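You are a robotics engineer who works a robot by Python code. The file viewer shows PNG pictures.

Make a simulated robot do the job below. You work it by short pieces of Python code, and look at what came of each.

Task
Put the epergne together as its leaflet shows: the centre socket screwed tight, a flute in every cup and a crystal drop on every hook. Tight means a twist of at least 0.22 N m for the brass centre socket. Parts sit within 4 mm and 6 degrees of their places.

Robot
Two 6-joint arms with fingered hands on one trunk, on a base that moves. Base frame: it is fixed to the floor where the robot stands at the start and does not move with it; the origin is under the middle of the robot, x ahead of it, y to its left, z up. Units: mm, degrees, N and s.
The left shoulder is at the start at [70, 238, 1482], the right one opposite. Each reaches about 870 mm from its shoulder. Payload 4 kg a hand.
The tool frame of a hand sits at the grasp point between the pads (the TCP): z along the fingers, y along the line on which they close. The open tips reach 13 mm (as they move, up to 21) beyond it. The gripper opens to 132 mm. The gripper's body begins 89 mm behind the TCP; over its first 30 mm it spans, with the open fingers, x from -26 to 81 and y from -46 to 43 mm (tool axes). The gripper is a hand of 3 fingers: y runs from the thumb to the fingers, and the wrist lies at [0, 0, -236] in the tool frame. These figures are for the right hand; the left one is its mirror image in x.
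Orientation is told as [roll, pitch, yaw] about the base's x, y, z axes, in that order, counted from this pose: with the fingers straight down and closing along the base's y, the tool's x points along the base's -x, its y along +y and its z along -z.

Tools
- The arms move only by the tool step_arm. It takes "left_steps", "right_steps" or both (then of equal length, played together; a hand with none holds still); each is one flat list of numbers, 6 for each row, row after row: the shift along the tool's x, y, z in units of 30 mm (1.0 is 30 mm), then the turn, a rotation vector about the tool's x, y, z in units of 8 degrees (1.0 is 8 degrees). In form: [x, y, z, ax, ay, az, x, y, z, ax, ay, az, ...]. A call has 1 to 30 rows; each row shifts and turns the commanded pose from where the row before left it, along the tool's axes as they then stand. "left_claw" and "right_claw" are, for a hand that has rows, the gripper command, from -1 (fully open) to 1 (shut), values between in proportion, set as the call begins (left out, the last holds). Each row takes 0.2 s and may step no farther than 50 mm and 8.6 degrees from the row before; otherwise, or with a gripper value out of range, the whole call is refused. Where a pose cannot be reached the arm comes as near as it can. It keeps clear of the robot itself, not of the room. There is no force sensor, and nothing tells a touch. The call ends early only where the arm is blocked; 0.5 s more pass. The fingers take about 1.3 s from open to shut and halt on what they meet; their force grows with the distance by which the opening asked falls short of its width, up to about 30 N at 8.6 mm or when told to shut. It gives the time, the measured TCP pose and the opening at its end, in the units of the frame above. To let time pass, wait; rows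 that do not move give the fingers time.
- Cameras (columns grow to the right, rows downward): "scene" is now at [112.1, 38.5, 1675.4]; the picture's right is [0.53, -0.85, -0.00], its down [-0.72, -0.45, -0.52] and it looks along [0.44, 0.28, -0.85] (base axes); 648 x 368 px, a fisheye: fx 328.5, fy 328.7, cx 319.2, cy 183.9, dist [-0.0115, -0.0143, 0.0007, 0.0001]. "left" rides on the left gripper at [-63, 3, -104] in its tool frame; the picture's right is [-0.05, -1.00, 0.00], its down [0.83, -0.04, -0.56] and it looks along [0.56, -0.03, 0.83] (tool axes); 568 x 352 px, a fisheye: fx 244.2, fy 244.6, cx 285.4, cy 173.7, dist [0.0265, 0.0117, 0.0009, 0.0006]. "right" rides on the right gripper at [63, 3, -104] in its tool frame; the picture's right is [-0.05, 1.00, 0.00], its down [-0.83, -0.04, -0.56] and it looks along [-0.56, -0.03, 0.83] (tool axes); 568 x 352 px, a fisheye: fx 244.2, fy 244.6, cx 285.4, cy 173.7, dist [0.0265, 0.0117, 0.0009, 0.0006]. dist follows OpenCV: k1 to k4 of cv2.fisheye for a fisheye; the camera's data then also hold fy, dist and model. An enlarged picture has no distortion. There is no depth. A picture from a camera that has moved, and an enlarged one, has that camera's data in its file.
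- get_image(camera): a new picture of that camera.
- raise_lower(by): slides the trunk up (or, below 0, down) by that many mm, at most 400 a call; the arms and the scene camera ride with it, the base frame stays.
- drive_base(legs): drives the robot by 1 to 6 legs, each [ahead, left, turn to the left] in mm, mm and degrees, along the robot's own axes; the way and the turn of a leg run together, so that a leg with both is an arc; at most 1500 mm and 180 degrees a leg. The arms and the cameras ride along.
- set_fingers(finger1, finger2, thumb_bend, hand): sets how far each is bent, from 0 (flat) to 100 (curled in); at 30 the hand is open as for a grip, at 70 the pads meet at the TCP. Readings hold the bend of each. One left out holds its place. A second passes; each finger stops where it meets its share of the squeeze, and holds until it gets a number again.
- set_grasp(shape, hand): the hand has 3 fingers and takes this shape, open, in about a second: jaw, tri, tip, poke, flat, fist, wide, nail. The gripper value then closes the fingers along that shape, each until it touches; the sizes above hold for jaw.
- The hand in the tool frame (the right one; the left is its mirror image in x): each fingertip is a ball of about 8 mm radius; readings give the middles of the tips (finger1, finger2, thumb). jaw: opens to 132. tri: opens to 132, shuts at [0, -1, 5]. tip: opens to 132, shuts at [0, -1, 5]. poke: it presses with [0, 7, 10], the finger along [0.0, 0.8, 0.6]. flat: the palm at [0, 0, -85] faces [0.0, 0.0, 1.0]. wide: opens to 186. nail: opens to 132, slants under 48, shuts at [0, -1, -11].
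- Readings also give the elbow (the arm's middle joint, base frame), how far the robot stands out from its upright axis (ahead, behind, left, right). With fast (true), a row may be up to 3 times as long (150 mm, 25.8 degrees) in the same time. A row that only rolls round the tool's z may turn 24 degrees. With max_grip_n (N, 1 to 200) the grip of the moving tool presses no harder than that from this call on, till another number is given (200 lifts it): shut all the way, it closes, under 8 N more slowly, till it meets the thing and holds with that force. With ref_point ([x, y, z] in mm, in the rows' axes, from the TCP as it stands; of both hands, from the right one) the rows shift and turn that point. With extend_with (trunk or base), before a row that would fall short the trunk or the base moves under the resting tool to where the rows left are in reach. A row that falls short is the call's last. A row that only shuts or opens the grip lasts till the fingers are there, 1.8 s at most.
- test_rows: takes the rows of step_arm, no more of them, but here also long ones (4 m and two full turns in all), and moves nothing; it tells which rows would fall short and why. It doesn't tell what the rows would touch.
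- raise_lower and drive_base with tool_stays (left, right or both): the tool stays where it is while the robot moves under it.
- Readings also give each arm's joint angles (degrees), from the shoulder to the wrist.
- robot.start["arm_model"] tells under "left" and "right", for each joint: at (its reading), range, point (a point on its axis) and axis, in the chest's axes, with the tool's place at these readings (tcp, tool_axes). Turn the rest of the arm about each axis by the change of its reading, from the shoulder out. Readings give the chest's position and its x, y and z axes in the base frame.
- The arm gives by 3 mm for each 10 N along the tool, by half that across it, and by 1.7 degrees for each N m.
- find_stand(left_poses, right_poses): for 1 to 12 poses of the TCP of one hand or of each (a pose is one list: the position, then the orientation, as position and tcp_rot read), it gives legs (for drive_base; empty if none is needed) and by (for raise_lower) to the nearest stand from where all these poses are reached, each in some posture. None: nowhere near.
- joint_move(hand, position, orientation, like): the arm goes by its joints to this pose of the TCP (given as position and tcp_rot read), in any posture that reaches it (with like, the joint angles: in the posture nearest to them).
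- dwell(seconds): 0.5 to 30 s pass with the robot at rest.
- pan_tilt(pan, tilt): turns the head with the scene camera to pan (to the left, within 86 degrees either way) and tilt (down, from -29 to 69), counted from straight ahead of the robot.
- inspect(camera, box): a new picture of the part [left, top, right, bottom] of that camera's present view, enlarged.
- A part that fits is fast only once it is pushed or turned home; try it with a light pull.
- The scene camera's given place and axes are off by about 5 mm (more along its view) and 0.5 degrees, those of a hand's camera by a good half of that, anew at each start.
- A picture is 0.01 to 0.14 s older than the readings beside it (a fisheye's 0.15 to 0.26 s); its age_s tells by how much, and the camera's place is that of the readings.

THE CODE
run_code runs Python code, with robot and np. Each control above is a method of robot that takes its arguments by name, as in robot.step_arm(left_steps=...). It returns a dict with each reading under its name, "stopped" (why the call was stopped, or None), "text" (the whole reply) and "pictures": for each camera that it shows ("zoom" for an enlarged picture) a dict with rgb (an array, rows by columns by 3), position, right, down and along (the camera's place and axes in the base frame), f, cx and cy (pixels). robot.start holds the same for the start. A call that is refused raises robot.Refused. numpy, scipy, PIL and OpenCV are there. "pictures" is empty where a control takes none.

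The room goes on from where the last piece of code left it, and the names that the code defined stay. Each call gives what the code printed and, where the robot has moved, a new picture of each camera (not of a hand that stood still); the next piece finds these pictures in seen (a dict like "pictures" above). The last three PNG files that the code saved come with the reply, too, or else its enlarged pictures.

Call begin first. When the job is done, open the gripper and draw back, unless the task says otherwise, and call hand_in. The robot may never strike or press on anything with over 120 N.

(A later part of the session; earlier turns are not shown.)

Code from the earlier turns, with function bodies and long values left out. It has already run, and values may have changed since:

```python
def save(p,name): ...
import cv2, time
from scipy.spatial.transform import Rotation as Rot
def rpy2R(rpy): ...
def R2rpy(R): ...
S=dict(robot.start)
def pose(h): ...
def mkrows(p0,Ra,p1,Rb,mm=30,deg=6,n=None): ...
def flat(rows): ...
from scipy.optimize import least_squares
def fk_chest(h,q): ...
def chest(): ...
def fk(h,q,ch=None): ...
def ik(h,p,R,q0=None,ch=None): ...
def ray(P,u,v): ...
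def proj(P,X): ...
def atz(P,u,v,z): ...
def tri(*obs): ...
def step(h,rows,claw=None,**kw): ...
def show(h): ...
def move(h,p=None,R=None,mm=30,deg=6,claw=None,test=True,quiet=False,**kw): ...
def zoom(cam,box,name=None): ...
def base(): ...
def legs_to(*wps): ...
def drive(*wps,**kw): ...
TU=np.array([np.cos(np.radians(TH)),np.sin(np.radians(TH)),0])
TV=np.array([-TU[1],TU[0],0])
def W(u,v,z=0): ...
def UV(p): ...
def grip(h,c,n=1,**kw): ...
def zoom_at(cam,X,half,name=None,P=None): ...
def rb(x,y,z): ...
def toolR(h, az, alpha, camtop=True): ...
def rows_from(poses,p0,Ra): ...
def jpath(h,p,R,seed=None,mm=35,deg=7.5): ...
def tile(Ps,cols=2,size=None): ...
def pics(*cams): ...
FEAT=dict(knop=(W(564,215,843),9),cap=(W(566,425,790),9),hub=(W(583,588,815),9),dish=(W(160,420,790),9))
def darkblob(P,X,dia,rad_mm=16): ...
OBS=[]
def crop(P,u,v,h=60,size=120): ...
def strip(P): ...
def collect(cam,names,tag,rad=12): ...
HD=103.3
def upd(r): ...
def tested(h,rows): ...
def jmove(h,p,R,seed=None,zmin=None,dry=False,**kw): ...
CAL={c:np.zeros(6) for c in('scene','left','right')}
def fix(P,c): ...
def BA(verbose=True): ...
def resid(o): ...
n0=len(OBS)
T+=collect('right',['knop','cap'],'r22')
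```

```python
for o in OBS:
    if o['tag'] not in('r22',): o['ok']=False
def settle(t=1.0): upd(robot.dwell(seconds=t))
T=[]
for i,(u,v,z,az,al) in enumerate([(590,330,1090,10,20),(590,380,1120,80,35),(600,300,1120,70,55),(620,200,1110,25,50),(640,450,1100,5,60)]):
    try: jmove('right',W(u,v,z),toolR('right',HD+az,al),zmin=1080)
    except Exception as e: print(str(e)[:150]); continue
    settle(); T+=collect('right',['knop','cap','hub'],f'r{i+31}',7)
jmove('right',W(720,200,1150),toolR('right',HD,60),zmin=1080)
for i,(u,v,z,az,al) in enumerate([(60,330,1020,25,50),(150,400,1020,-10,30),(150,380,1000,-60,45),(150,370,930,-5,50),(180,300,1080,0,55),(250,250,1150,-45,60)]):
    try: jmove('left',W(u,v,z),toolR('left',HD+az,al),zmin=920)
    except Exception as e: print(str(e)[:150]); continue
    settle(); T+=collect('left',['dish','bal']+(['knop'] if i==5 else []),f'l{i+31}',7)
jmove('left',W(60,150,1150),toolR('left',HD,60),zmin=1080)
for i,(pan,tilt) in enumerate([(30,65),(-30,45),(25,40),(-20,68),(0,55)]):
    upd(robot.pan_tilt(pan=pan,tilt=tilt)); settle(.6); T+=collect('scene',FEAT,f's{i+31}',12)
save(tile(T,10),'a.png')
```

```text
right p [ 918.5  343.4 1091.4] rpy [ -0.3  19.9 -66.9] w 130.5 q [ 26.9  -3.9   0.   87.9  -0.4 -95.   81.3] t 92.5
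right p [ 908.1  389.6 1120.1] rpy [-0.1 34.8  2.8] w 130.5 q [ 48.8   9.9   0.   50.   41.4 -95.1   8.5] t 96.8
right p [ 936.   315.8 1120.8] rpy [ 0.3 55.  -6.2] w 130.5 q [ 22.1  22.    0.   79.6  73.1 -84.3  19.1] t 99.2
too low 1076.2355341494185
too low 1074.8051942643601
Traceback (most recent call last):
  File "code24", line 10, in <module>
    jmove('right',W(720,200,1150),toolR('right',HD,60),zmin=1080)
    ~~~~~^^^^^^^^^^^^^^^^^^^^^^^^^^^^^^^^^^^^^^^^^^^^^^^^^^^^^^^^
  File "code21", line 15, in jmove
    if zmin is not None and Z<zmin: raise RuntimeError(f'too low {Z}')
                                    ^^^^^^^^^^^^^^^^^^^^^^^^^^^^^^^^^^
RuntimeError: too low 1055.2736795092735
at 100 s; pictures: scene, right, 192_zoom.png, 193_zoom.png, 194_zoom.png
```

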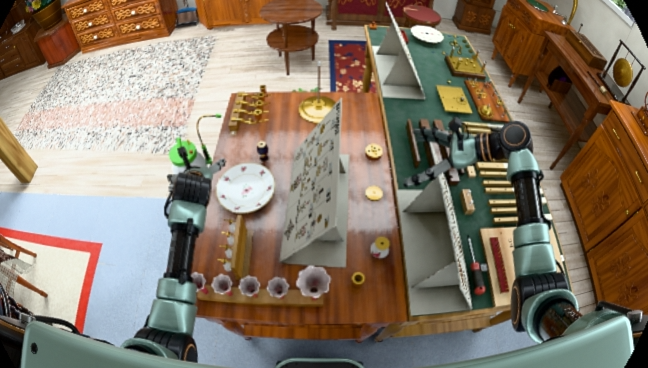

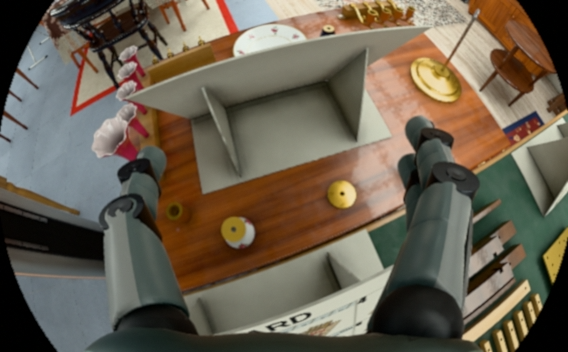

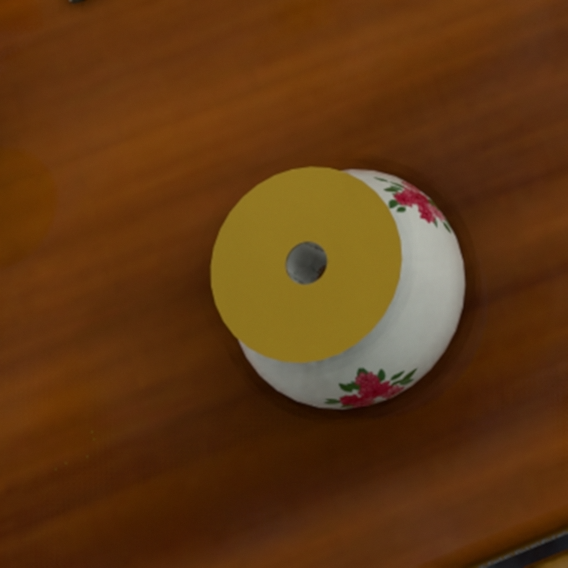

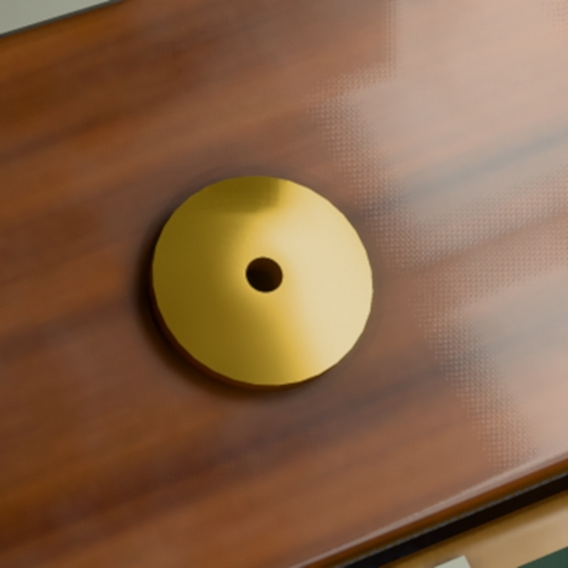

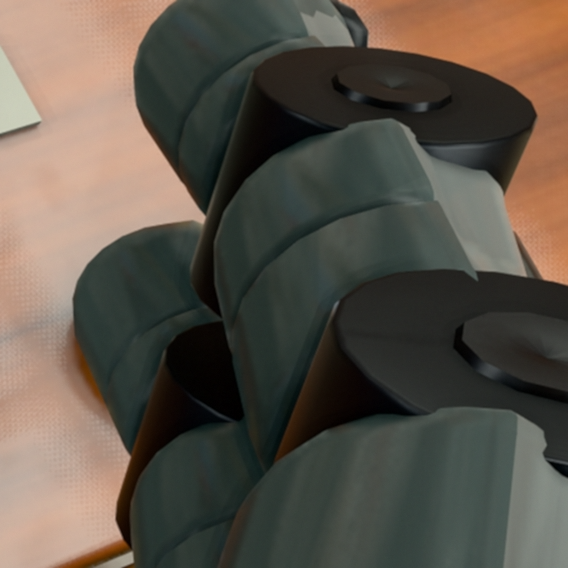

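```python
for i,(u,v,z,az,al) in enumerate([(620,200,1120,25,50),(660,430,1110,5,60),(760,200,1150,10,60)]):
    try: move('right',W(u,v,z),toolR('right',HD+az,al))
    except Exception as e: print(str(e)[:150]); continue
    settle(); T+=collect('right',['knop','cap','hub'],f'r{i+41}',7)
for i,(u,v,z,az,al) in enumerate([(60,330,1020,25,50),(150,400,1020,-10,30),(150,380,1000,-60,45),(150,370,960,-5,50),(160,300,1080,0,55),(230,250,1150,-45,60)]):
    try: move('left',W(u,v,z),toolR('left',HD+az,al))
    except Exception as e: print(str(e)[:150]); continue
    settle(); T+=collect('left',['dish','bal'],f'l{i+31}',7)
move('left',W(20,150,1150),toolR('left',HD,60))
for i,(pan,tilt) in enumerate([(30,65),(-30,45),(25,40),(-20,68),(0,55)]):
    upd(robot.pan_tilt(pan=pan,tilt=tilt)); settle(.6); T+=collect('scene',FEAT,f's{i+31}',12)
save(tile(T,10),'a.png')
```

```text
right p [ 976.3  223.3 1118.8] rpy [ -0.3  50.1 -51.9] w 130.5 q [-14.4  24.7   0.  127.   33.8 -59.7  79.8] t 102.4
right p [ 965.4  456.8 1108. ] rpy [ -0.1  59.7 -71.5] w 130.5 q [ 18.7   7.4   0.   84.   14.6 -43.2  81.6] t 105.6
NOT MOVED: right hand would fall short: row 9 (row 9: joint 6 at its end (1 is at the shoulder); short by 4.0 mm and 0.0 degrees; another posture of the arm reaches the last pose; with extend_with the robot looks for a place from which the rows are in reach)
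right fingertips at the last pose, as now bent (base frame): [[1175.0, 294.0, 1160.0], [1180.0, 284.0, 1139.0], [1041.0, 230.0, 1149.0]]
unreachable
left p [ 400.5  220.4 1020.7] rpy [  0.  -49.8 128.4] w 131.8 q [  7.2   3.2   0.   89.5 -20.8 -52.1 121.9] t 107.0
left p [ 476.4  309.7 1021.5] rpy [  0.1 -30.2  93. ] w 131.8 q [ 29.6   2.9   0.   67.5   8.7 -67.4  77.6] t 110.0
left p [476.5 290.  998.3] rpy [ -0.3 -45.   43.5] w 131.8 q [ 40.6  14.7   0.   35.7  57.7 -68.8   3.5] t 113.9
left p [481.6 280.8 961.2] rpy [  0.2 -50.1  97.9] w 131.8 q [ 12.6   2.6   0.   71.5  10.7 -34.3  79.1] t 117.9
left p [ 506.7  215.  1077.3] rpy [ -0.1 -55.  103.4] w 131.8 q [ -2.8  -1.1   0.  108.1  -0.6 -50.2  89.5] t 120.4
left p [ 588.7  183.  1151.7] rpy [  0.5 -59.5  58.5] w 131.8 q [ -1.1  17.9   0.  115.3  54.  -63.6  52.2] t 123.4
NOT MOVED: left hand would fall short: row 7, 8 (row 7: joint 6 at its end (1 is at the shoulder); short by 16.0 mm and 3.0 degrees; the last pose is in reach with the trunk moved by -450.0 mm; with extend_with the robot looks for a place from which the rows are in reach)
left fingertips at the last pose, as now bent (base frame): [[329.0, 30.0, 1156.0], [332.0, 18.0, 1135.0], [476.0, 57.0, 1147.0]]
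Traceback (most recent call last):
  File "code25", line 10, in <module>
    move('left',W(20,150,1150),toolR('left',HD,60))
    ~~~~^^^^^^^^^^^^^^^^^^^^^^^^^^^^^^^^^^^^^^^^^^^
  File "code7", line 18, in move
    if 'fall short' in t: print('NOT MOVED:',t); raise RuntimeError('unreachable')
                                                 ^^^^^^^^^^^^^^^^^^^^^^^^^^^^^^^^^
RuntimeError: unreachable
at 124 s; pictures: scene, right, left, 239_zoom.png, 244_zoom.png, 245_zoom.png
```

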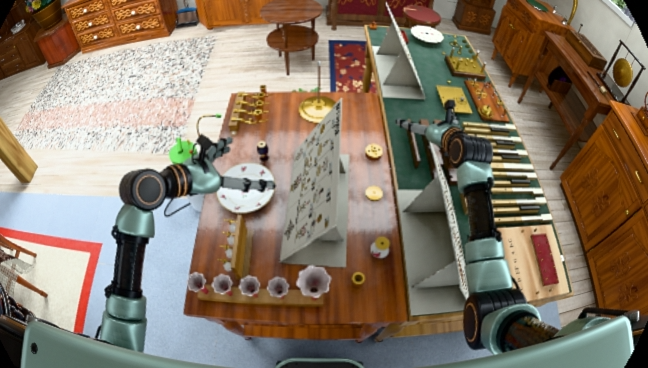

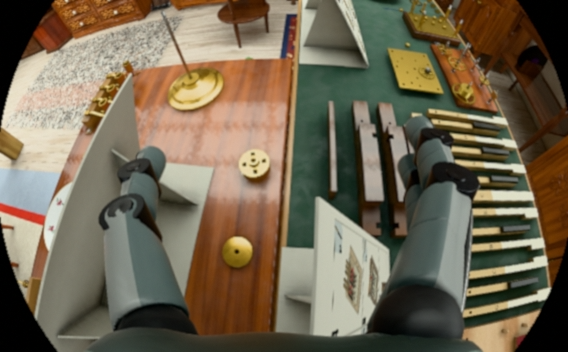

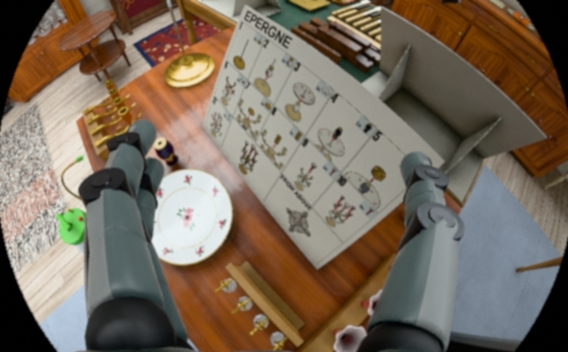

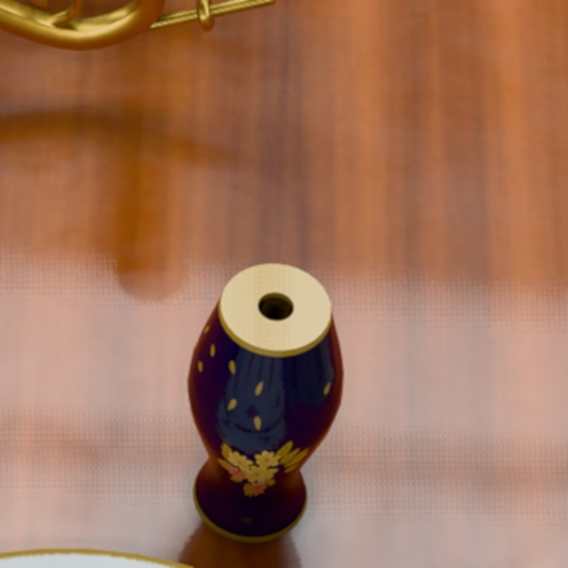

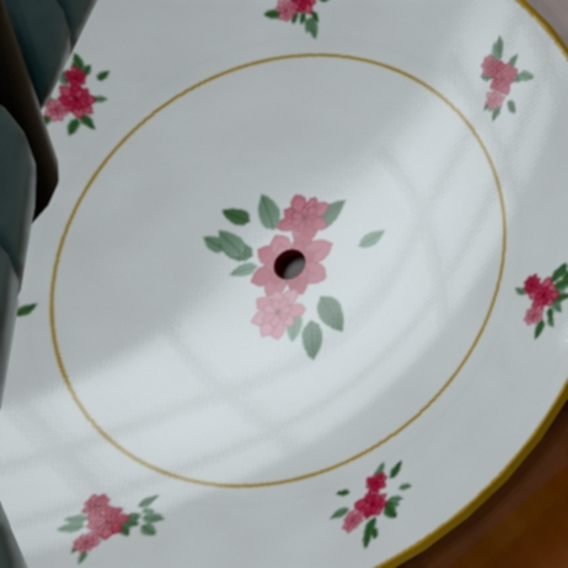

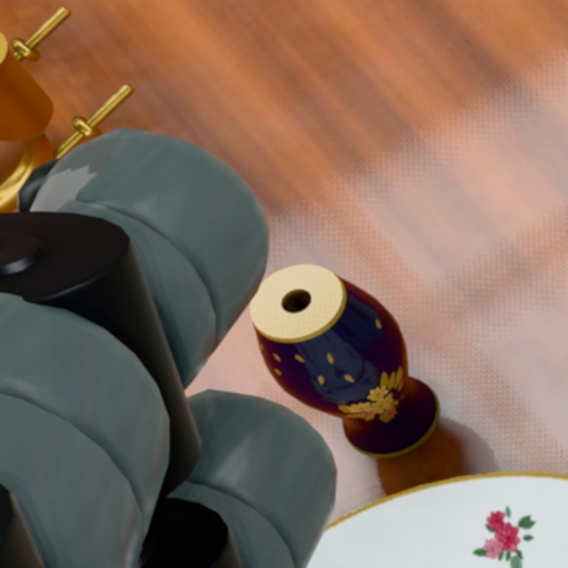

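```python
move('left',W(90,230,1100),toolR('left',HD,55))
for i,(pan,tilt) in enumerate([(30,65),(-30,45),(25,40),(-20,68),(0,55)]):
    upd(robot.pan_tilt(pan=pan,tilt=tilt)); settle(.6); T+=collect('scene',FEAT,f's{i+31}',12)
save(tile(T,10),'a.png')
```

```text
left p [ 452.3  128.9 1100.1] rpy [ -0.7 -55.3 103.8] w 131.8 q [-15.9  22.1   0.  121.7   9.7 -49.4 104.9] t 126.5
at 137 s; pictures: scene, left, a.png
```

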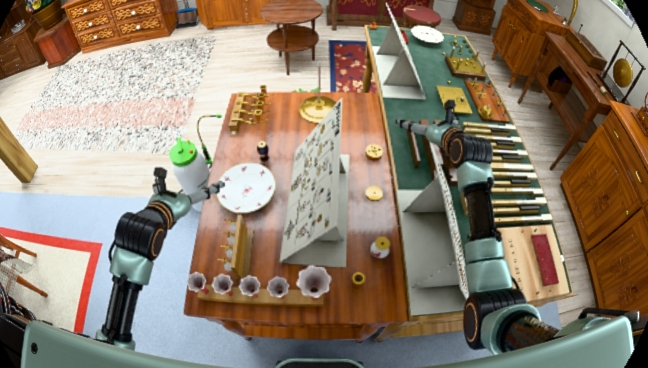

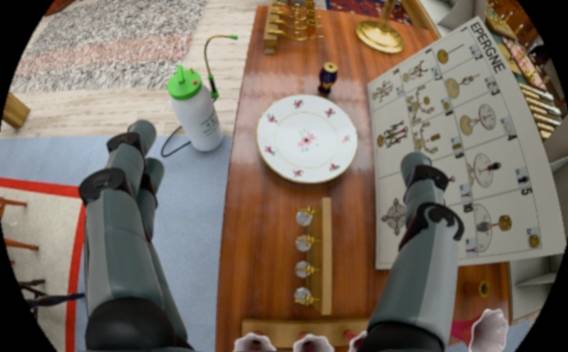

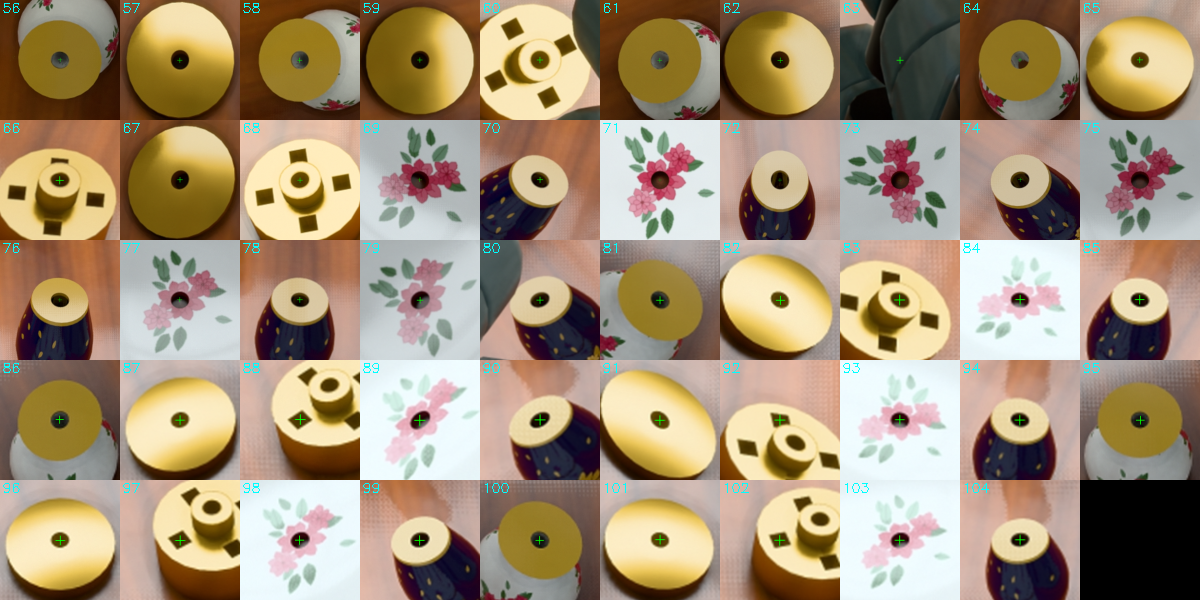

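```python
for i in (63,88,92,97,102): OBS[i]['ok']=False
BA()
def Zc(cam,X,half,name=None):
    P=fix(robot.get_image(camera=cam)['pictures'][cam],cam)
    return fix(zoom_at(cam,X,half,name,P=P),cam)
def circ(c,r,n=72,ax=(0,0,1)):
    ax=np.array(ax,float);ax/=np.linalg.norm(ax); a=np.cross(ax,[1,0,0] if abs(ax[0])<.9 else [0,1,0]);a/=np.linalg.norm(a); b=np.cross(ax,a)
    t=np.linspace(0,2*np.pi,n,endpoint=False); return np.array(c)+r*(np.cos(t)[:,None]*a+np.sin(t)[:,None]*b)
def draw(P,*sets,col=(0,255,0),im=None):
    im=P['rgb'].copy() if im is None else im
    for X in sets:
        for u,v in proj(P,np.atleast_2d(X)):
            if abs(u)<5000 and abs(v)<5000: cv2.circle(im,(int(round(u)),int(round(v))),1,col,-1)
    return im
Zd=Zc('left',FEAT['dish'][0],62,'a.png'); Zd2=Zc('scene',FEAT['dish'][0],40,'b.png')
Zh=Zc('right',FEAT['hub'][0],30); Zk=Zc('scene',FEAT['knop'][0]-[0,0,20],22)
save(tile([Zh,Zk],2),'c.png')
```

```text
scene [-5.84  0.06 -0.38 -0.25 -0.05 -0.34] sd [2.58 2.6  1.13 0.14 0.14 0.06] rms 0.46
left [ 2.67 -1.35  2.83  0.06  0.16 -0.22] sd [0.99 1.05 1.29 0.16 0.13 0.15] rms 0.68
right [ 2.6   2.2   1.06 -0.1   0.05 -0.26] sd [1.42 1.42 1.07 0.18 0.18 0.12] rms 0.57
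bal [473.43 480.93 855.71] [188.86 566.68 855.71] sd [0.87 1.47 1.82]
cap [874.05 422.8  790.52] [565.36 417.95 790.52] sd [0.5  0.59 1.54]
dish [462.74 332.3  785.45] [144.26 424.5  785.45] sd [0.63 0.75 1.66]
hub [847.95 591.42 812.17] [578.75 588.05 812.17] sd [0.91 1.61 2.67]
knop [920.76 224.8  839.5 ] [565.27 214.51 839.5 ] sd [0.5  0.53 1.2 ]
worst [('l35dish', 1.4), ('l35bal', 1.4), ('s34cap', 0.8), ('r32knop', 0.8), ('r33cap', 0.8), ('l36dish', 0.8)]
at 137 s; pictures: a.png, b.png, c.png
```

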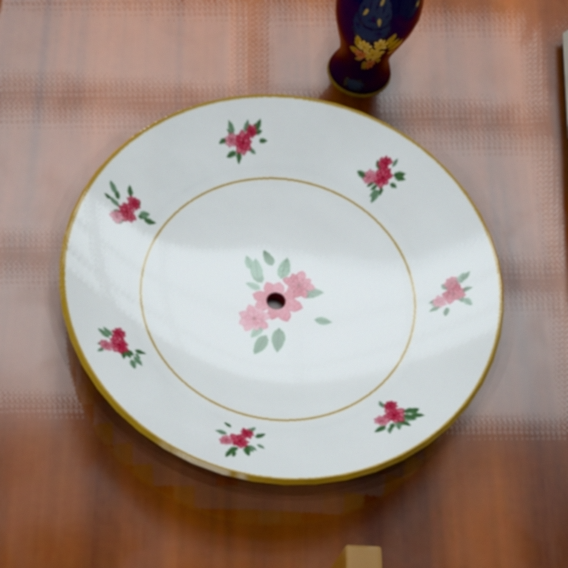

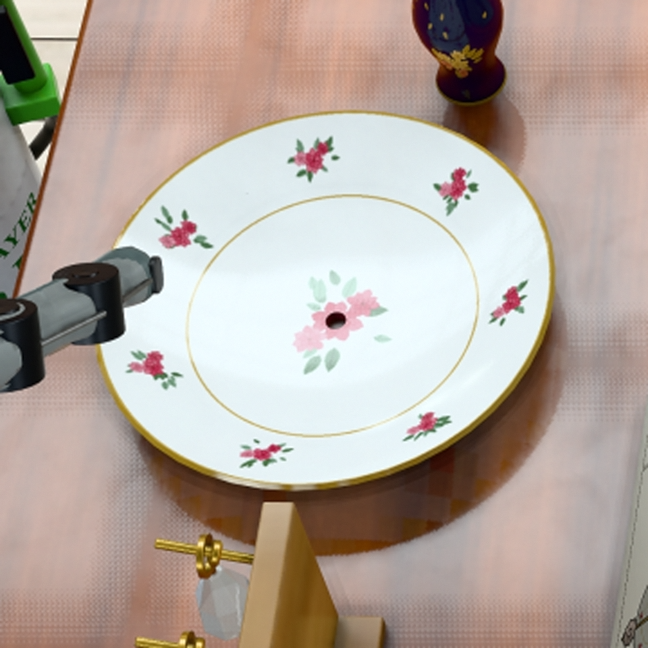

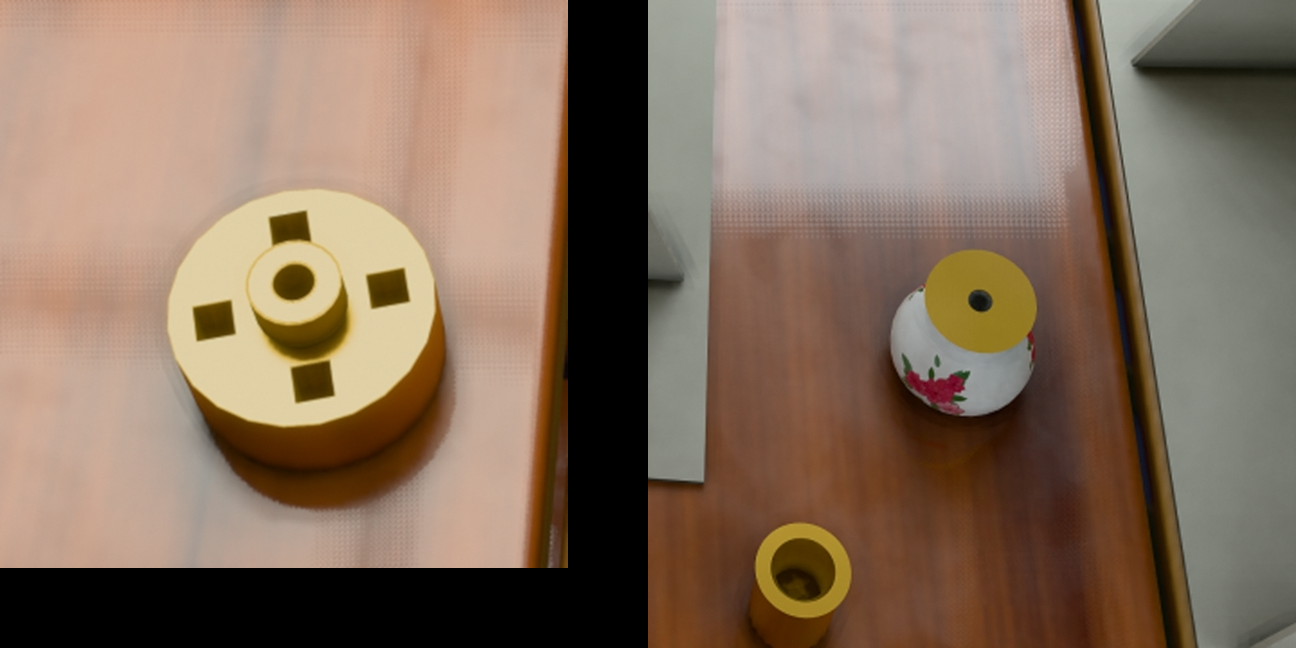

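```python
def fitcirc(obs,c0,r0,fixxy=False,fixz=False):
    def f(x):
        c=np.array([c0[0] if fixxy else x[0],c0[1] if fixxy else x[1],c0[2] if fixz else x[2]])
        return np.array([np.linalg.norm(atz(P,u,v,c[2])[:2]-c[:2])-x[3] for P,pts in obs for u,v in pts]+[1e-4*(x[i]-c0[i]) for i in range(3)])
    s=least_squares(f,np.r_[c0,r0]); x=s.x
    if fixxy:x[:2]=c0[:2]
    if fixz:x[2]=c0[2]
    print('centre',x[:3],UV(x[:3]),'r',x[3].round(2),'res',np.abs(s.fun).max().round(2)); return x
d=FEAT['dish'][0]
print('dish rim');fitcirc([(Zd,[(270,96),(62,280),(503,305),(300,480),(130,141),(440,158)]),(Zd2,[(355,111),(553,280),(300,486),(190,166)])],d+[0,0,20],95,fixxy=True)
print('dish line');fitcirc([(Zd,[(272,178),(141,290),(415,302),(285,420)]),(Zd2,[(352,195),(479,297),(320,436),(187,333)])],d+[0,0,5],55,fixxy=True)
h=FEAT['hub'][0]
print('hub top');fitcirc([(Zh,[(168,318),(312,189),(436,290),(295,426)])],h-[0,0,10],28,fixxy=True)
print('hub bottom');fitcirc([(Zh,[(305,468),(444,345),(230,442),(390,440)])],h-[0,0,30],28,fixxy=True)
print('boss');fitcirc([(Zh,[(247,285),(295,240),(342,283),(295,325)])],h,10,fixxy=True,fixz=True)
print('hole');fitcirc([(Zh,[(272,282),(293,264),(315,282),(293,300)])],h,4,fixxy=True,fixz=True)
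k=FEAT['knop'][0]
print('knop disc');fitcirc([(Zk,[(925-648,297),(975-648,250),(1037-648,303),(985-648,352)])],k,20,fixz=True)
print('knop hole');fitcirc([(Zk,[(968-648,300),(992-648,300),(980-648,289),(980-648,312)])],k,4,fixz=True)
print('bal base');fitcirc([(Zd,[(358,96),(328,68),(391,70)]),(Zd2,[(468,105),(436,80),(507,75)])],FEAT['bal'][0]-[0,0,70],15,fixxy=True)
print('socket');fitcirc([(Zk,[(755-648,570),(851-648,572),(800-648,523),(806-648,617)])],W(492,118,825),15,fixz=True)
```

```text
dish rim
centre [462.74 332.3  809.82] [144.26 424.5  809.82] r 98.12 res 3.2
dish line
centre [462.74 332.3  791.99] [144.26 424.5  791.99] r 63.62 res 2.22
hub top
centre [847.95 591.42 802.39] [578.75 588.05 802.39] r 29.9 res 0.46
hub bottom
centre [847.95 591.42 780.44] [578.75 588.05 780.44] r 29.73 res 0.31
boss
centre [847.95 591.42 812.17] [578.75 588.05 812.17] r 10.52 res 0.43
hole
centre [847.95 591.42 812.17] [578.75 588.05 812.17] r 4.61 res 0.48
knop disc
centre [921.46 225.   839.5 ] [566.   214.55 839.5 ] r 20.77 res 0.15
knop hole
centre [921.13 224.87 839.5 ] [565.64 214.49 839.5 ] r 4.59 res 0.09
bal base
centre [473.43 480.93 781.71] [188.86 566.68 781.71] r 17.03 res 2.24
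socket
centre [874.64 113.41 825.  ] [494.76 116.72 825.  ] r 17.02 res 0.1
at 137 s; pictures: none, as the robot has not moved
```

```python
ZT=780.5
Ct=dict(position=np.array([63,3,-104.]),right=np.array([-.05,1,0]),down=np.array([-.83,-.04,-.56]),along=np.array([-.56,-.03,.83]),f=244.2,fy=244.6,cx=285.4,cy=173.7,dist=np.array([.0265,.0117,.0009,.0006]),model='fisheye')
def atx(u,v,x):
    o,d=ray(Ct,u,v); return o+d*(x-o[0])/d[0]
for n,a in dict(fDIPc=(329,127,22),fPIPc=(386,160,22),tDIPc=(228,158,10),tPIPc=(158,196,10),fDIPo=(436,135,22),fPIPo=(455,172,22),tDIPo=(138,166,10),tPIPo=(122,206,10)).items(): print(n,atx(*a))
Ps,Pr,Pl=[fix(p,c) for p,c in zip(pics('scene','right','left'),('scene','right','left'))]
def big(P,k=2): return cv2.resize(P['rgb'],None,fx=k,fy=k,interpolation=cv2.INTER_CUBIC)
Z1=fix(zoom('scene',[160,60,420,320],'a.png'),'scene'); Z2=fix(zoom('scene',[340,130,520,310],'b.png'),'scene')
Z3=fix(zoom('left',[240,0,420,120],'c.png'),'left')
```

```text
fDIPc [22.   19.12 -9.45]
fPIPc [ 22.    34.36 -37.56]
tDIPc [ 10.   -25.64 -10.98]
tPIPc [ 10.   -49.2  -37.21]
fDIPo [ 22.    65.79 -18.24]
fPIPo [ 22.    57.25 -46.4 ]
tDIPo [ 10.   -72.63 -13.29]
tPIPo [ 10.   -63.74 -43.25]
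at 137 s; pictures: a.png, b.png, c.png
```

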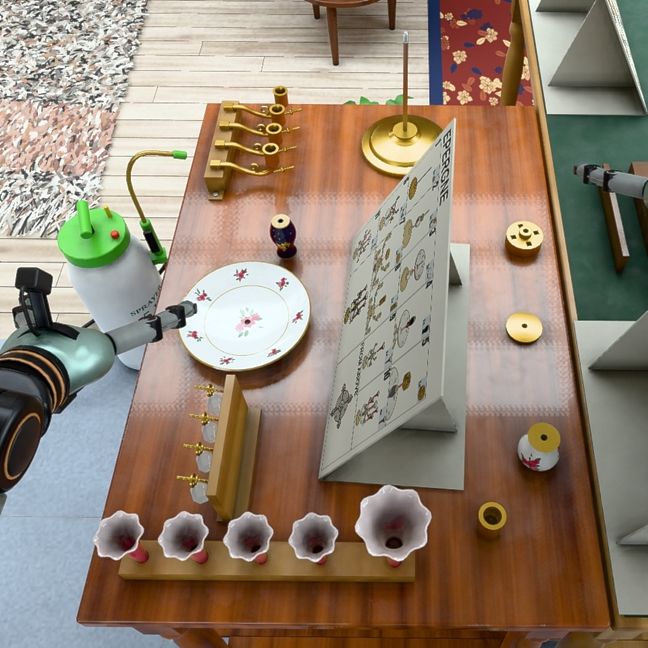

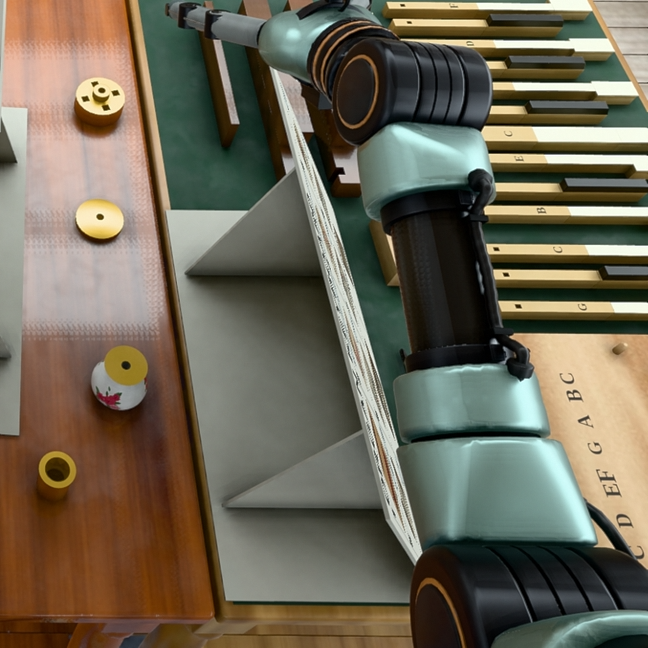

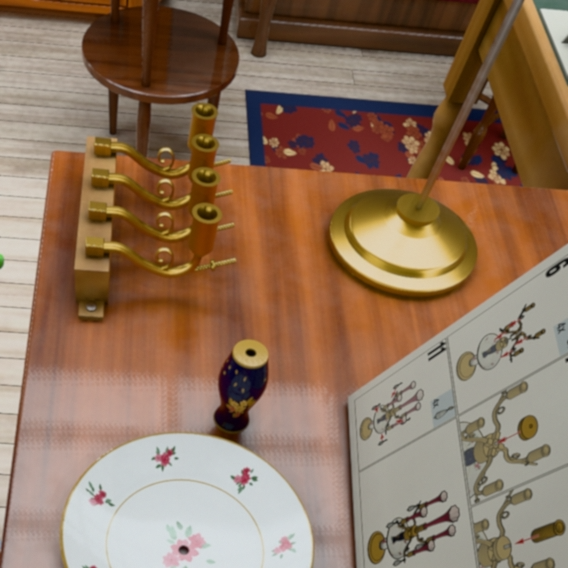

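```python
def T3(n,*obs):
    X,e=tri(*obs); print(n,UV(X),e); return X
def A3(n,P,u,v,z=ZT):
    X=atz(P,u,v,z); print(n,UV(X)); return X
LTL=T3('leafTL',(Z1,455,118),(Pl,477,16),(Pr,128,75))
LTR=T3('leafTR',(Z1,441,398),(Pl,566,255))
LBR=A3('leafBR',Z1,319,478); LBL=A3('leafBL',Z1,351,241); A3('leafBL',Z3,348,398)
A3('leafbase',Z1,464,489);A3('leafbase',Z1,470,244);A3('strut',Z1,457,431);A3('strut',Z1,461,285)
OTF=T3('otherTopFar',(Pr,317,197),(Ps,432,150))
A3('otherbase',Z2,167,210);A3('otherbase',Z2,226,600);A3('ostrut',Z2,187,275);A3('ostrut',Z2,224,507)
A3('otherTopNear',Z2,389,522,1045)
rb_=T3('rod base',(Z1,405,130),(Z3,418,208))
for n,uv in dict(a=(77,622),b=(609,627),c=(207,104),d=(534,106)).items(): A3('corner',Z1,*uv)
for uv in [(120,580),(415,583)]: A3('flute rack',Z1,*uv)
A3('arm rack',Z1,209,200);A3('arm rack',Z1,224,200)
T3('cup0',(Z1,271,148),(Z3,206,212));T3('cup3',(Z1,280,89),(Z3,204,110));T3('hooktip0',(Z1,296,166),(Z3,236,260));T3('peg0',(Z1,214,163),(Z3,94,243))
T3('drop rack top far',(Z1,231,375),(Pl,327,198));A3('drop rack base',Z1,260,408);A3('drop rack base',Z1,247,519);A3('drop rack base',Z1,218,520)
print('foot');fitcirc([(Z3,[(329,238),(478,250),(395,190)]),(Z1,[(362,143),(402,115)])],rb_-[0,0,20],75,fixxy=True)
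```

```text
leafTL [ 447.49  583.84 1045.2 ] [2.7, 1.7, 1.9]
leafTR [ 422.78  164.03 1043.55] [0.1, 0.1]
leafBR [272.61 179.37 780.5 ]
leafBL [293.42 590.29 780.5 ]
leafBL [302.21 598.67 780.5 ]
leafbase [465.19 166.34 780.5 ]
leafbase [491.31 586.21 780.5 ]
strut [458.67 249.27 780.5 ]
strut [473.31 501.34 780.5 ]
otherTopFar [697.97 442.47 995.55] [14.0, 14.0]
otherbase [645.75 435.37 780.5 ]
otherbase [644.82  14.47 780.5 ]
ostrut [656.78 349.43 780.5 ]
ostrut [656.47  97.05 780.5 ]
otherTopNear [ 685.47   11.3  1045.  ]
rod base [381.6  815.8  820.73] [1.4, 1.4]
corner [ -0.37  -1.43 780.5 ]
corner [630.49  -0.44 780.5 ]
corner [ -4.86 933.21 780.5 ]
corner [630.81 935.7  780.5 ]
flute rack [ 39.13  46.74 780.5 ]
flute rack [400.64  46.99 780.5 ]
arm rack [ 41.67 679.98 780.5 ]
arm rack [ 67.72 680.31 780.5 ]
cup0 [156.41 726.26 858.25] [0.7, 0.7]
cup3 [156.04 877.46 858.86] [2.3, 2.3]
hooktip0 [192.92 728.87 814.42] [1.0, 1.0]
peg0 [ 56.58 716.66 830.6 ] [1.9, 1.9]
drop rack top far [161.17 278.07 882.6 ] [0.6, 0.6]
drop rack base [181.01 281.48 780.5 ]
drop rack base [184.33 123.49 780.5 ]
drop rack base [147.24 121.81 780.5 ]
foot
centre [603.69 767.71 787.54] [381.6  815.8  787.54] r 80.76 res 1.45
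at 137 s; pictures: none, as the robot has not moved
```

```python
from scipy.spatial import cKDTree
def quad(a,b,c,d,s=6):
    a,b,c,d=map(np.array,(a,b,c,d)); n=int(max(np.linalg.norm(b-a),np.linalg.norm(c-d))/s)+2; m=int(max(np.linalg.norm(d-a),np.linalg.norm(c-b))/s)+2
    i,j=np.meshgrid(np.linspace(0,1,n),np.linspace(0,1,m)); i=i.reshape(-1,1);j=j.reshape(-1,1)
    return (a*(1-i)+b*i)*(1-j)+(d*(1-i)+c*i)*j
def boxp(u0,u1,v0,v1,z0,z1,s=5):
    c=[(u0,v0),(u1,v0),(u1,v1),(u0,v1)]
    return np.vstack([quad(*[W(*p,z1) for p in c],s=s)]+[quad(W(*c[i],z0),W(*c[(i+1)%4],z0),W(*c[(i+1)%4],z1),W(*c[i],z1),s=s) for i in range(4)])
def lathe(c,prof,s=3):
    out=[]
    for (r0,z0),(r1,z1) in zip(prof[:-1],prof[1:]):
        for t in np.linspace(0,1,int(np.hypot(r1-r0,z1-z0)/s)+2):
            r=r0+(r1-r0)*t; out.append(circ([c[0],c[1],c[2]+z0+(z1-z0)*t],r,max(4,int(2*np.pi*r/s))))
    return np.vstack(out)
OB={}
def setob(n,pts): OB[n]=cKDTree(pts)
setob('table',boxp(0,631,0,935,ZT-110,ZT,5)); setob('green',boxp(635,1300,10,1570,ZT-100,ZT+5,8))
setob('leaflet',np.vstack([quad(W(273,178,ZT),W(297,595,ZT),W(447,586,1046),W(423,164,1046)),quad(W(459,249,ZT),W(280,259,ZT),W(385,253,970),W(385,253,970)),quad(W(473,501,ZT),W(292,511,ZT),W(400,505,970),W(400,505,970))]))
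setob('leaflet2',np.vstack([quad(W(840,12,ZT),W(840,440,ZT),W(687,440,1046),W(685,10,1046))]+[quad(W(656,v,ZT),W(840,v,ZT),W(732,v,970),W(732,v,970)) for v in(97,350)]))
setob('greenstuff',boxp(680,1250,450,800,ZT,ZT+45,10))
setob('fluterack',boxp(39,401,46,90,ZT,ZT+25)); setob('droprack',boxp(110,184,120,282,ZT,884))
setob('armrack',boxp(40,70,680,910,ZT,832)); setob('arms',boxp(70,195,712,892,ZT+20,860))
PROF=dict(knop=[(0,0),(15,0),(27,18),(27,30),(15,52),(21,57),(21,60),(0,60)],dish=[(0,0),(50,0),(99,26),(99,30),(63,11),(0,5)],bal=[(0,0),(17,0),(12,14),(21,45),(14,75),(0,75)],
  hub=[(0,0),(30,0),(30,22),(10.5,22),(10.5,32),(0,32)],cap=[(0,0),(27,0),(27,8),(0,10)],socket=[(0,0),(17,0),(17,45),(11,45)],foot=[(80,0),(80,8),(62,18),(17,32),(17,40),(4,40),(4,250),(0,250)],
  flute=[(9,0),(12,70),(29,118)],tall=[(10,0),(15,100),(40,170)])
POS=dict(knop=W(565.5,214.5,ZT),dish=W(144.3,424.5,ZT),bal=W(188.9,566.7,ZT),hub=W(578.7,588,ZT),cap=W(565.4,418,ZT),socket=W(494.8,116.7,ZT),foot=W(381.6,815.8,ZT))
for n in POS: setob(n,lathe(POS[n],PROF[n]))
for i,u in enumerate([65,138,212,286]): setob(f'flute{i}',lathe(W(u,68,ZT),PROF['flute']))
setob('tall',lathe(W(375,68,ZT),PROF['tall']))
def handsph(h,w):
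    t=np.clip(w/132,0,1); L=[]; s=min(1,w/45)
    def seg(a,b,r,n):
        a,b=np.array(a,float),np.array(b,float)
        for k in np.linspace(0,1,int(np.linalg.norm(b-a)/(r*.7))+2): L.append((*(a+(b-a)*k),r,n))
    tip=8+w/2
    for x in(12,-12):
        pip=(x,36+21*s**.7 if w<45 else 57,-38-4*s); dip=(x,tip+13-21*t,-10-8*t)
        seg((x,tip,5),dip,8.5,'ftip');seg(dip,pip,11,'fmid');seg(pip,(x,25,-90),13,'fbase')
    pip=(0,-50-14*s,-38-4*s);dip=(0,-tip-16+18*t,-11-2*t)
    seg((0,-tip,4),dip,8.5,'ttip');seg(dip,pip,12,'tmid');seg(pip,(0,-28,-88),14,'tbase')
    seg((0,-20,-112),(0,18,-112),27,'palm');seg((0,0,-130),(0,0,-185),40,'flange');seg((0,0,-236),(0,0,-236),62,'wrist')
    seg((66,3,-108),(66,3,-108),20,'cam');seg((30,3,-122),(60,3,-115),12,'cam')
    A=np.array([l[:4] for l in L],float)
    if h=='left':A[:,0]*=-1
    return A,[l[4] for l in L]
def clear(h,p,R,w,skip=(),q=None,top=3,ret=False,ch=None):
    A,nm=handsph(h,w); C=A[:,:3]@R.T+p; r=A[:,3]; nm=list(nm)
    if q is not None:
        pts=fk(h,q,ch)[2]
        for a,b,rr,n in((pts[5],pts[3],52,'forearm'),(pts[3],pts[3],70,'elbow'),(pts[3],pts[1],60,'upper')):
            for k in np.linspace(0,1,8): C=np.vstack([C,a+(b-a)*k]); r=np.r_[r,rr]; nm.append(n)
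    out=[]
    for n,t in OB.items():
        if n in skip: continue
        d=t.query(C)[0]-r; i=int(np.argmin(d)); out.append((round(float(d[i]),1),n,nm[i]))
    out.sort()
    if ret: return out[:top]
    print(out[:top])
def plan(h,p,R,w,skip=(),seed=None,ch=None):
    q,e=ik(h,np.array(p,float),R,seed,ch); print('ik',round(e,1),q,end=' '); clear(h,np.array(p,float),R,w,skip,q,ch=ch); return q
for az in (0,8,15):
    for z in (806,900,1000,1100): plan('right',W(565.5,214.5,z),toolR('right',HD+az,55),75,skip=['knop'])
```

```text
ik 0.0 [-2.62 -7.07  0.   53.61 42.82  5.78 41.41] [(4.5, 'table', 'ftip'), (16.9, 'green', 'ftip'), (24.4, 'socket', 'tbase')]
ik 0.0 [-13.82  -9.92   0.    84.54 -13.77 -15.81  94.07] [(58.0, 'leaflet2', 'wrist'), (95.1, 'socket', 'tbase'), (95.9, 'leaflet', 'tmid')]
ik 0.0 [-18.87 -14.78   0.   106.97  -7.79 -32.77  82.4 ] [(51.5, 'leaflet2', 'fbase'), (66.5, 'leaflet', 'tbase'), (134.5, 'tall', 'tbase')]
ik 0.0 [-18.75 -23.     0.   124.2   -8.45 -49.45  73.4 ] [(77.1, 'leaflet2', 'ftip'), (95.7, 'leaflet', 'tmid'), (202.3, 'tall', 'tbase')]
ik 0.0 [ -2.74  -4.18   0.    54.39 123.98  -4.99 -42.16] [(4.3, 'table', 'ftip'), (16.8, 'green', 'ftip'), (22.6, 'socket', 'tbase')]
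ik 0.0 [-13.64  -5.87   0.    85.1   13.97 -17.69  66.65] [(31.3, 'leaflet2', 'wrist'), (92.1, 'socket', 'tbase'), (96.1, 'green', 'ftip')]
ik 0.0 [-18.34  -8.75   0.   107.52   6.56 -35.33  71.71] [(48.3, 'leaflet2', 'fbase'), (72.2, 'leaflet', 'tbase'), (133.4, 'tall', 'tbase')]
ik 0.0 [-17.55 -13.55   0.   124.8    2.67 -53.48  70.96] [(76.7, 'leaflet2', 'fbase'), (97.6, 'leaflet', 'tmid'), (201.5, 'tall', 'tbase')]
ik 0.0 [ -2.07  -1.66   0.    53.98  99.6  -11.32 -19.86] [(4.3, 'table', 'ftip'), (16.4, 'green', 'fmid'), (20.5, 'socket', 'tbase')]
ik 0.0 [-12.91  -2.33   0.    84.8   32.26 -21.28  48.69] [(8.4, 'leaflet2', 'wrist'), (89.8, 'socket', 'tmid'), (96.3, 'green', 'ftip')]
ik 0.0 [-17.42  -3.47   0.   107.23  18.09 -37.78  63.51] [(46.5, 'leaflet2', 'fbase'), (78.0, 'leaflet', 'tbase'), (133.8, 'tall', 'tbase')]
ik 0.0 [-16.29  -5.34   0.   124.49  12.43 -55.72  69.15] [(74.4, 'leaflet2', 'fbase'), (99.8, 'leaflet', 'ttip'), (201.8, 'tall', 'tbase')]
at 137 s; pictures: none, as the robot has not moved
```

```python
def onaxis(P,u,v,xy):
    o,d=ray(P,u,v); t=((np.array(xy[:2])-o[:2])@d[:2])/(d[:2]@d[:2]); return o+t*d
a=onaxis(Zk,315,355,POS['knop']); print('equator',a[2]-ZT, np.linalg.norm(atz(Zk,243,345,a[2])-atz(Zk,387,365,a[2])))
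move('right',W(630,260,1110),toolR('right',HD,55))
drive([*W(340,-290)[:2],103.3])
def trunk(by,stay=None):
    r=upd(robot.raise_lower(by=by,**({'tool_stays':stay} if stay else {}))); print('chest',S['chest position']); show('left');show('right')
move('right',W(565.5,214.5,1000),toolR('right',HD,55),claw=-0.25)
trunk(-180,'both')
for z in (806,900,1000): plan('right',W(565.5,214.5,z),toolR('right',HD,55),75,skip=['knop'])
settle()
```

```text
equator 9.469247552987326 56.13667059184582
right p [ 971.   285.6 1111.3] rpy [  0.9  55.3 -76. ] w 130.5 q [ -8.2  -0.8   0.  119.3  -0.8 -55.7  89.4] t 138.6
base [ 821.4 -317.1  103.5] t 140.2
right p [923.1 224.2 998.7] rpy [  0.2  55.1 -76.8] w 81.3 q [-19.   -2.5   0.  108.1  -1.8 -33.8  89.2] t 142.2
chest [818.1, -316.7, 1300.8]
left p [ 400.8  120.  1100.2] rpy [ -0.4 -55.  103.6] w 131.8 q [  1.3  43.3   0.  139.8  24.6 -78.6 122.2] t 145.7
right p [ 922.1  224.9 1000.2] rpy [ -0.4  54.9 -77.2] w 81.3 q [-12.1  -5.    0.  136.5  -2.1 -69.2  86.5] t 145.7
ik 0.0 [-18.28  -2.9    0.   105.32  -1.81 -32.02  88.84] [(4.5, 'table', 'ftip'), (16.9, 'green', 'ftip'), (24.4, 'socket', 'tbase')]
ik 0.0 [-18.25  -4.35   0.   122.32  -1.83 -49.03  87.11] [(58.0, 'leaflet2', 'wrist'), (95.1, 'socket', 'tbase'), (95.9, 'leaflet', 'tmid')]
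ik 0.0 [-11.74  -6.78   0.   136.14  -2.99 -69.27  84.91] [(51.5, 'leaflet2', 'fbase'), (66.5, 'leaflet', 'tbase'), (134.5, 'tall', 'tbase')]
at 147 s; pictures: scene, right, left
```

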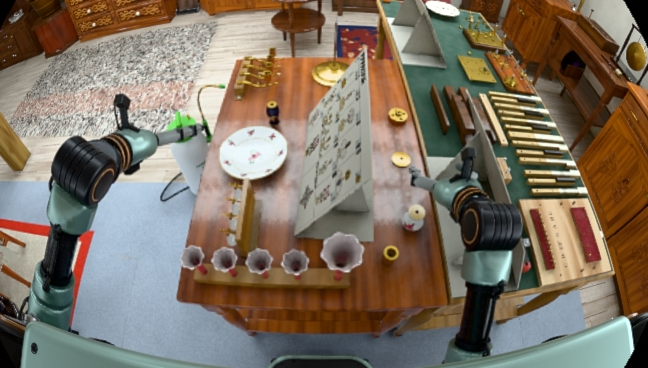

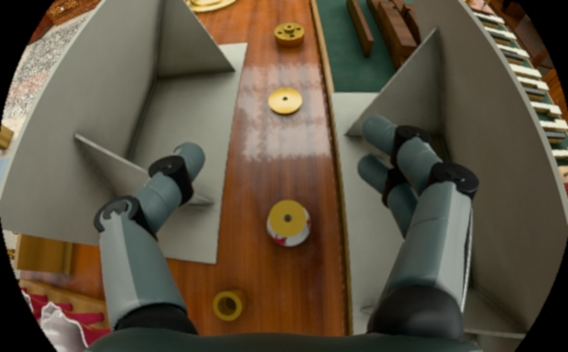

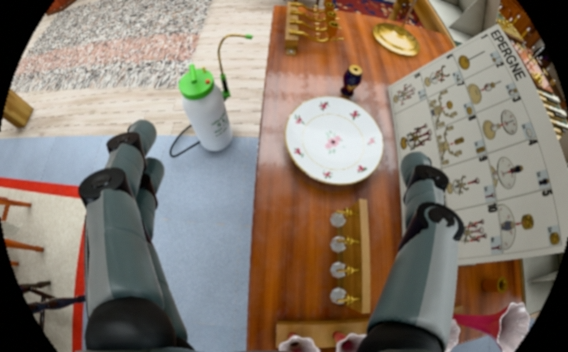

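```python
plan('right',W(565.5,150,850),toolR('right',HD,55),81)
move('right',W(565.5,150,900),toolR('right',HD,55)); move('right',W(565.5,150,850),toolR('right',HD,55)); settle()
T=collect('right',['knop','cap','hub'],'r51',5)
Zk2=Zc('right',POS['knop']+[0,0,30],55); 
im=draw(Zk2,*[circ(POS['knop']+[0,0,z],r,36) for r,z in[(20.8,59),(27,20)]])
Zk3=Zc('scene',POS['knop']+[0,0,30],25)
save(tile([im,Zk3],2),'a.png'); save(tile(T,3),'b.png')
for o in OBS[-len(T):]: print(o['n'],resid(o))
```

```text
ik 0.0 [-30.89  -4.33   0.   121.64  -0.75 -35.74  86.37] [(21.7, 'socket', 'tmid'), (45.3, 'knop', 'ftip'), (47.4, 'green', 'ftip')]
right p [936.3 161.3 900.8] rpy [  0.5  54.8 -76.4] w 81.3 q [-31.2  -5.1   0.  131.3  -0.9 -45.1  85.5] t 148.2
right p [934.6 164.3 848.2] rpy [ -0.4  55.5 -77.1] w 81.3 q [-30.8  -3.5   0.  121.2  -0.5 -35.   87.2] t 149.2
knop [-0.38  0.54  0.53]
at 150 s; pictures: scene, right, a.png, b.png
```

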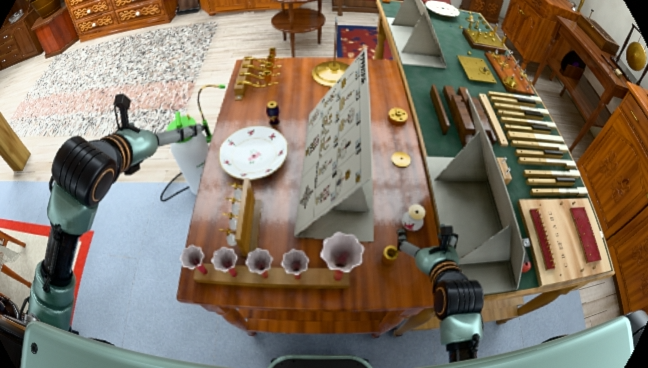

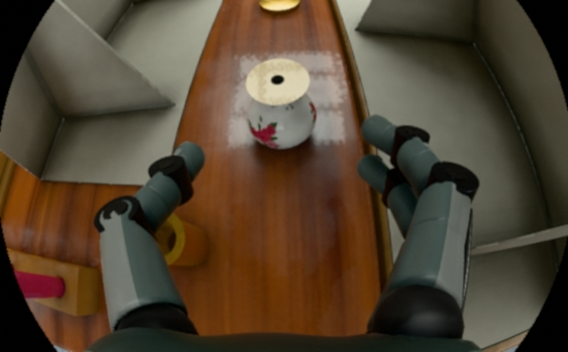

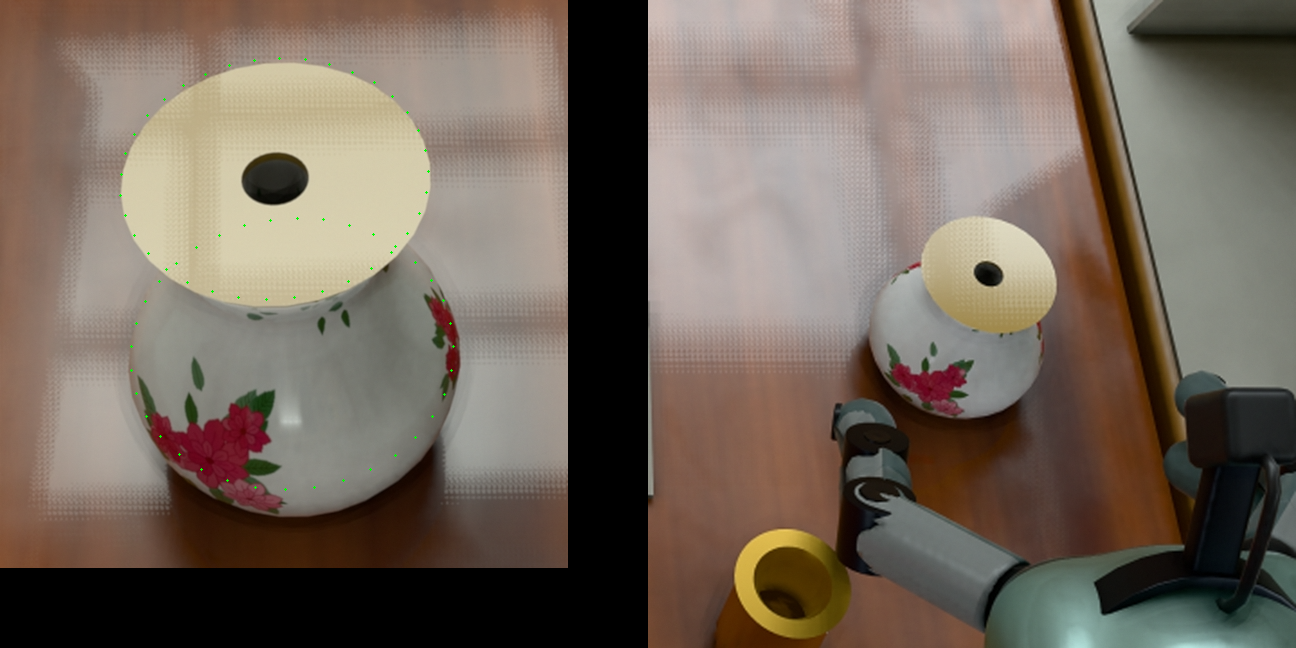

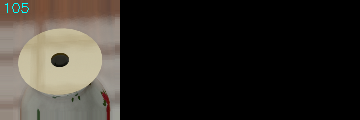

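```python
def tcp_for(tipc,R,zt=4.5): return np.array(tipc)-zt*R[:,2]
Rg=toolR('right',HD,55); pg=tcp_for(POS['knop']+[0,0,23.5],Rg)
move('right',pg+[0,0,45],Rg); move('right',pg+[0,0,10],Rg,mm=15); settle(.5); move('right',pg,Rg,mm=5); settle(.5)
print(np.array(S['right_position'])-pg)
Za=Zc('right',POS['knop']+[0,0,30],110)
grip('right',1,max_grip_n=6); grip('right',1,max_grip_n=20); settle(.5)
Zb=Zc('right',POS['knop']+[0,0,30],110); save(tile([Za,Zb],2),'a.png')
```

```text
right p [922.1 220.9 852.6] rpy [ -0.3  54.9 -76.7] w 81.3 q [-19.8  -2.7   0.  115.2  -0.5 -40.5  87.9] t 151.1
right p [924.3 221.2 816.9] rpy [  0.6  54.8 -76.3] w 81.3 q [-19.3  -2.5   0.  108.2  -1.8 -34.   89. ] t 152.1
right p [920.7 222.1 806. ] rpy [ -0.3  55.3 -77. ] w 81.3 q [-19.2  -2.7   0.  105.9  -1.5 -31.4  89. ] t 153.6
[-1.23  0.95 -0.48]
right width 46.6 bend [63.0, 60.0, 51.0] tips [[12.1, 19.7, 4.9], [-12.0, 25.0, 4.9], [0.5, -40.6, 4.3]]
right width 43.4 bend [64.0, 61.0, 52.0] tips [[12.0, 18.5, 5.0], [-11.5, 24.8, 5.0], [0.3, -39.2, 4.7]]
at 159 s; pictures: scene, right, a.png
```

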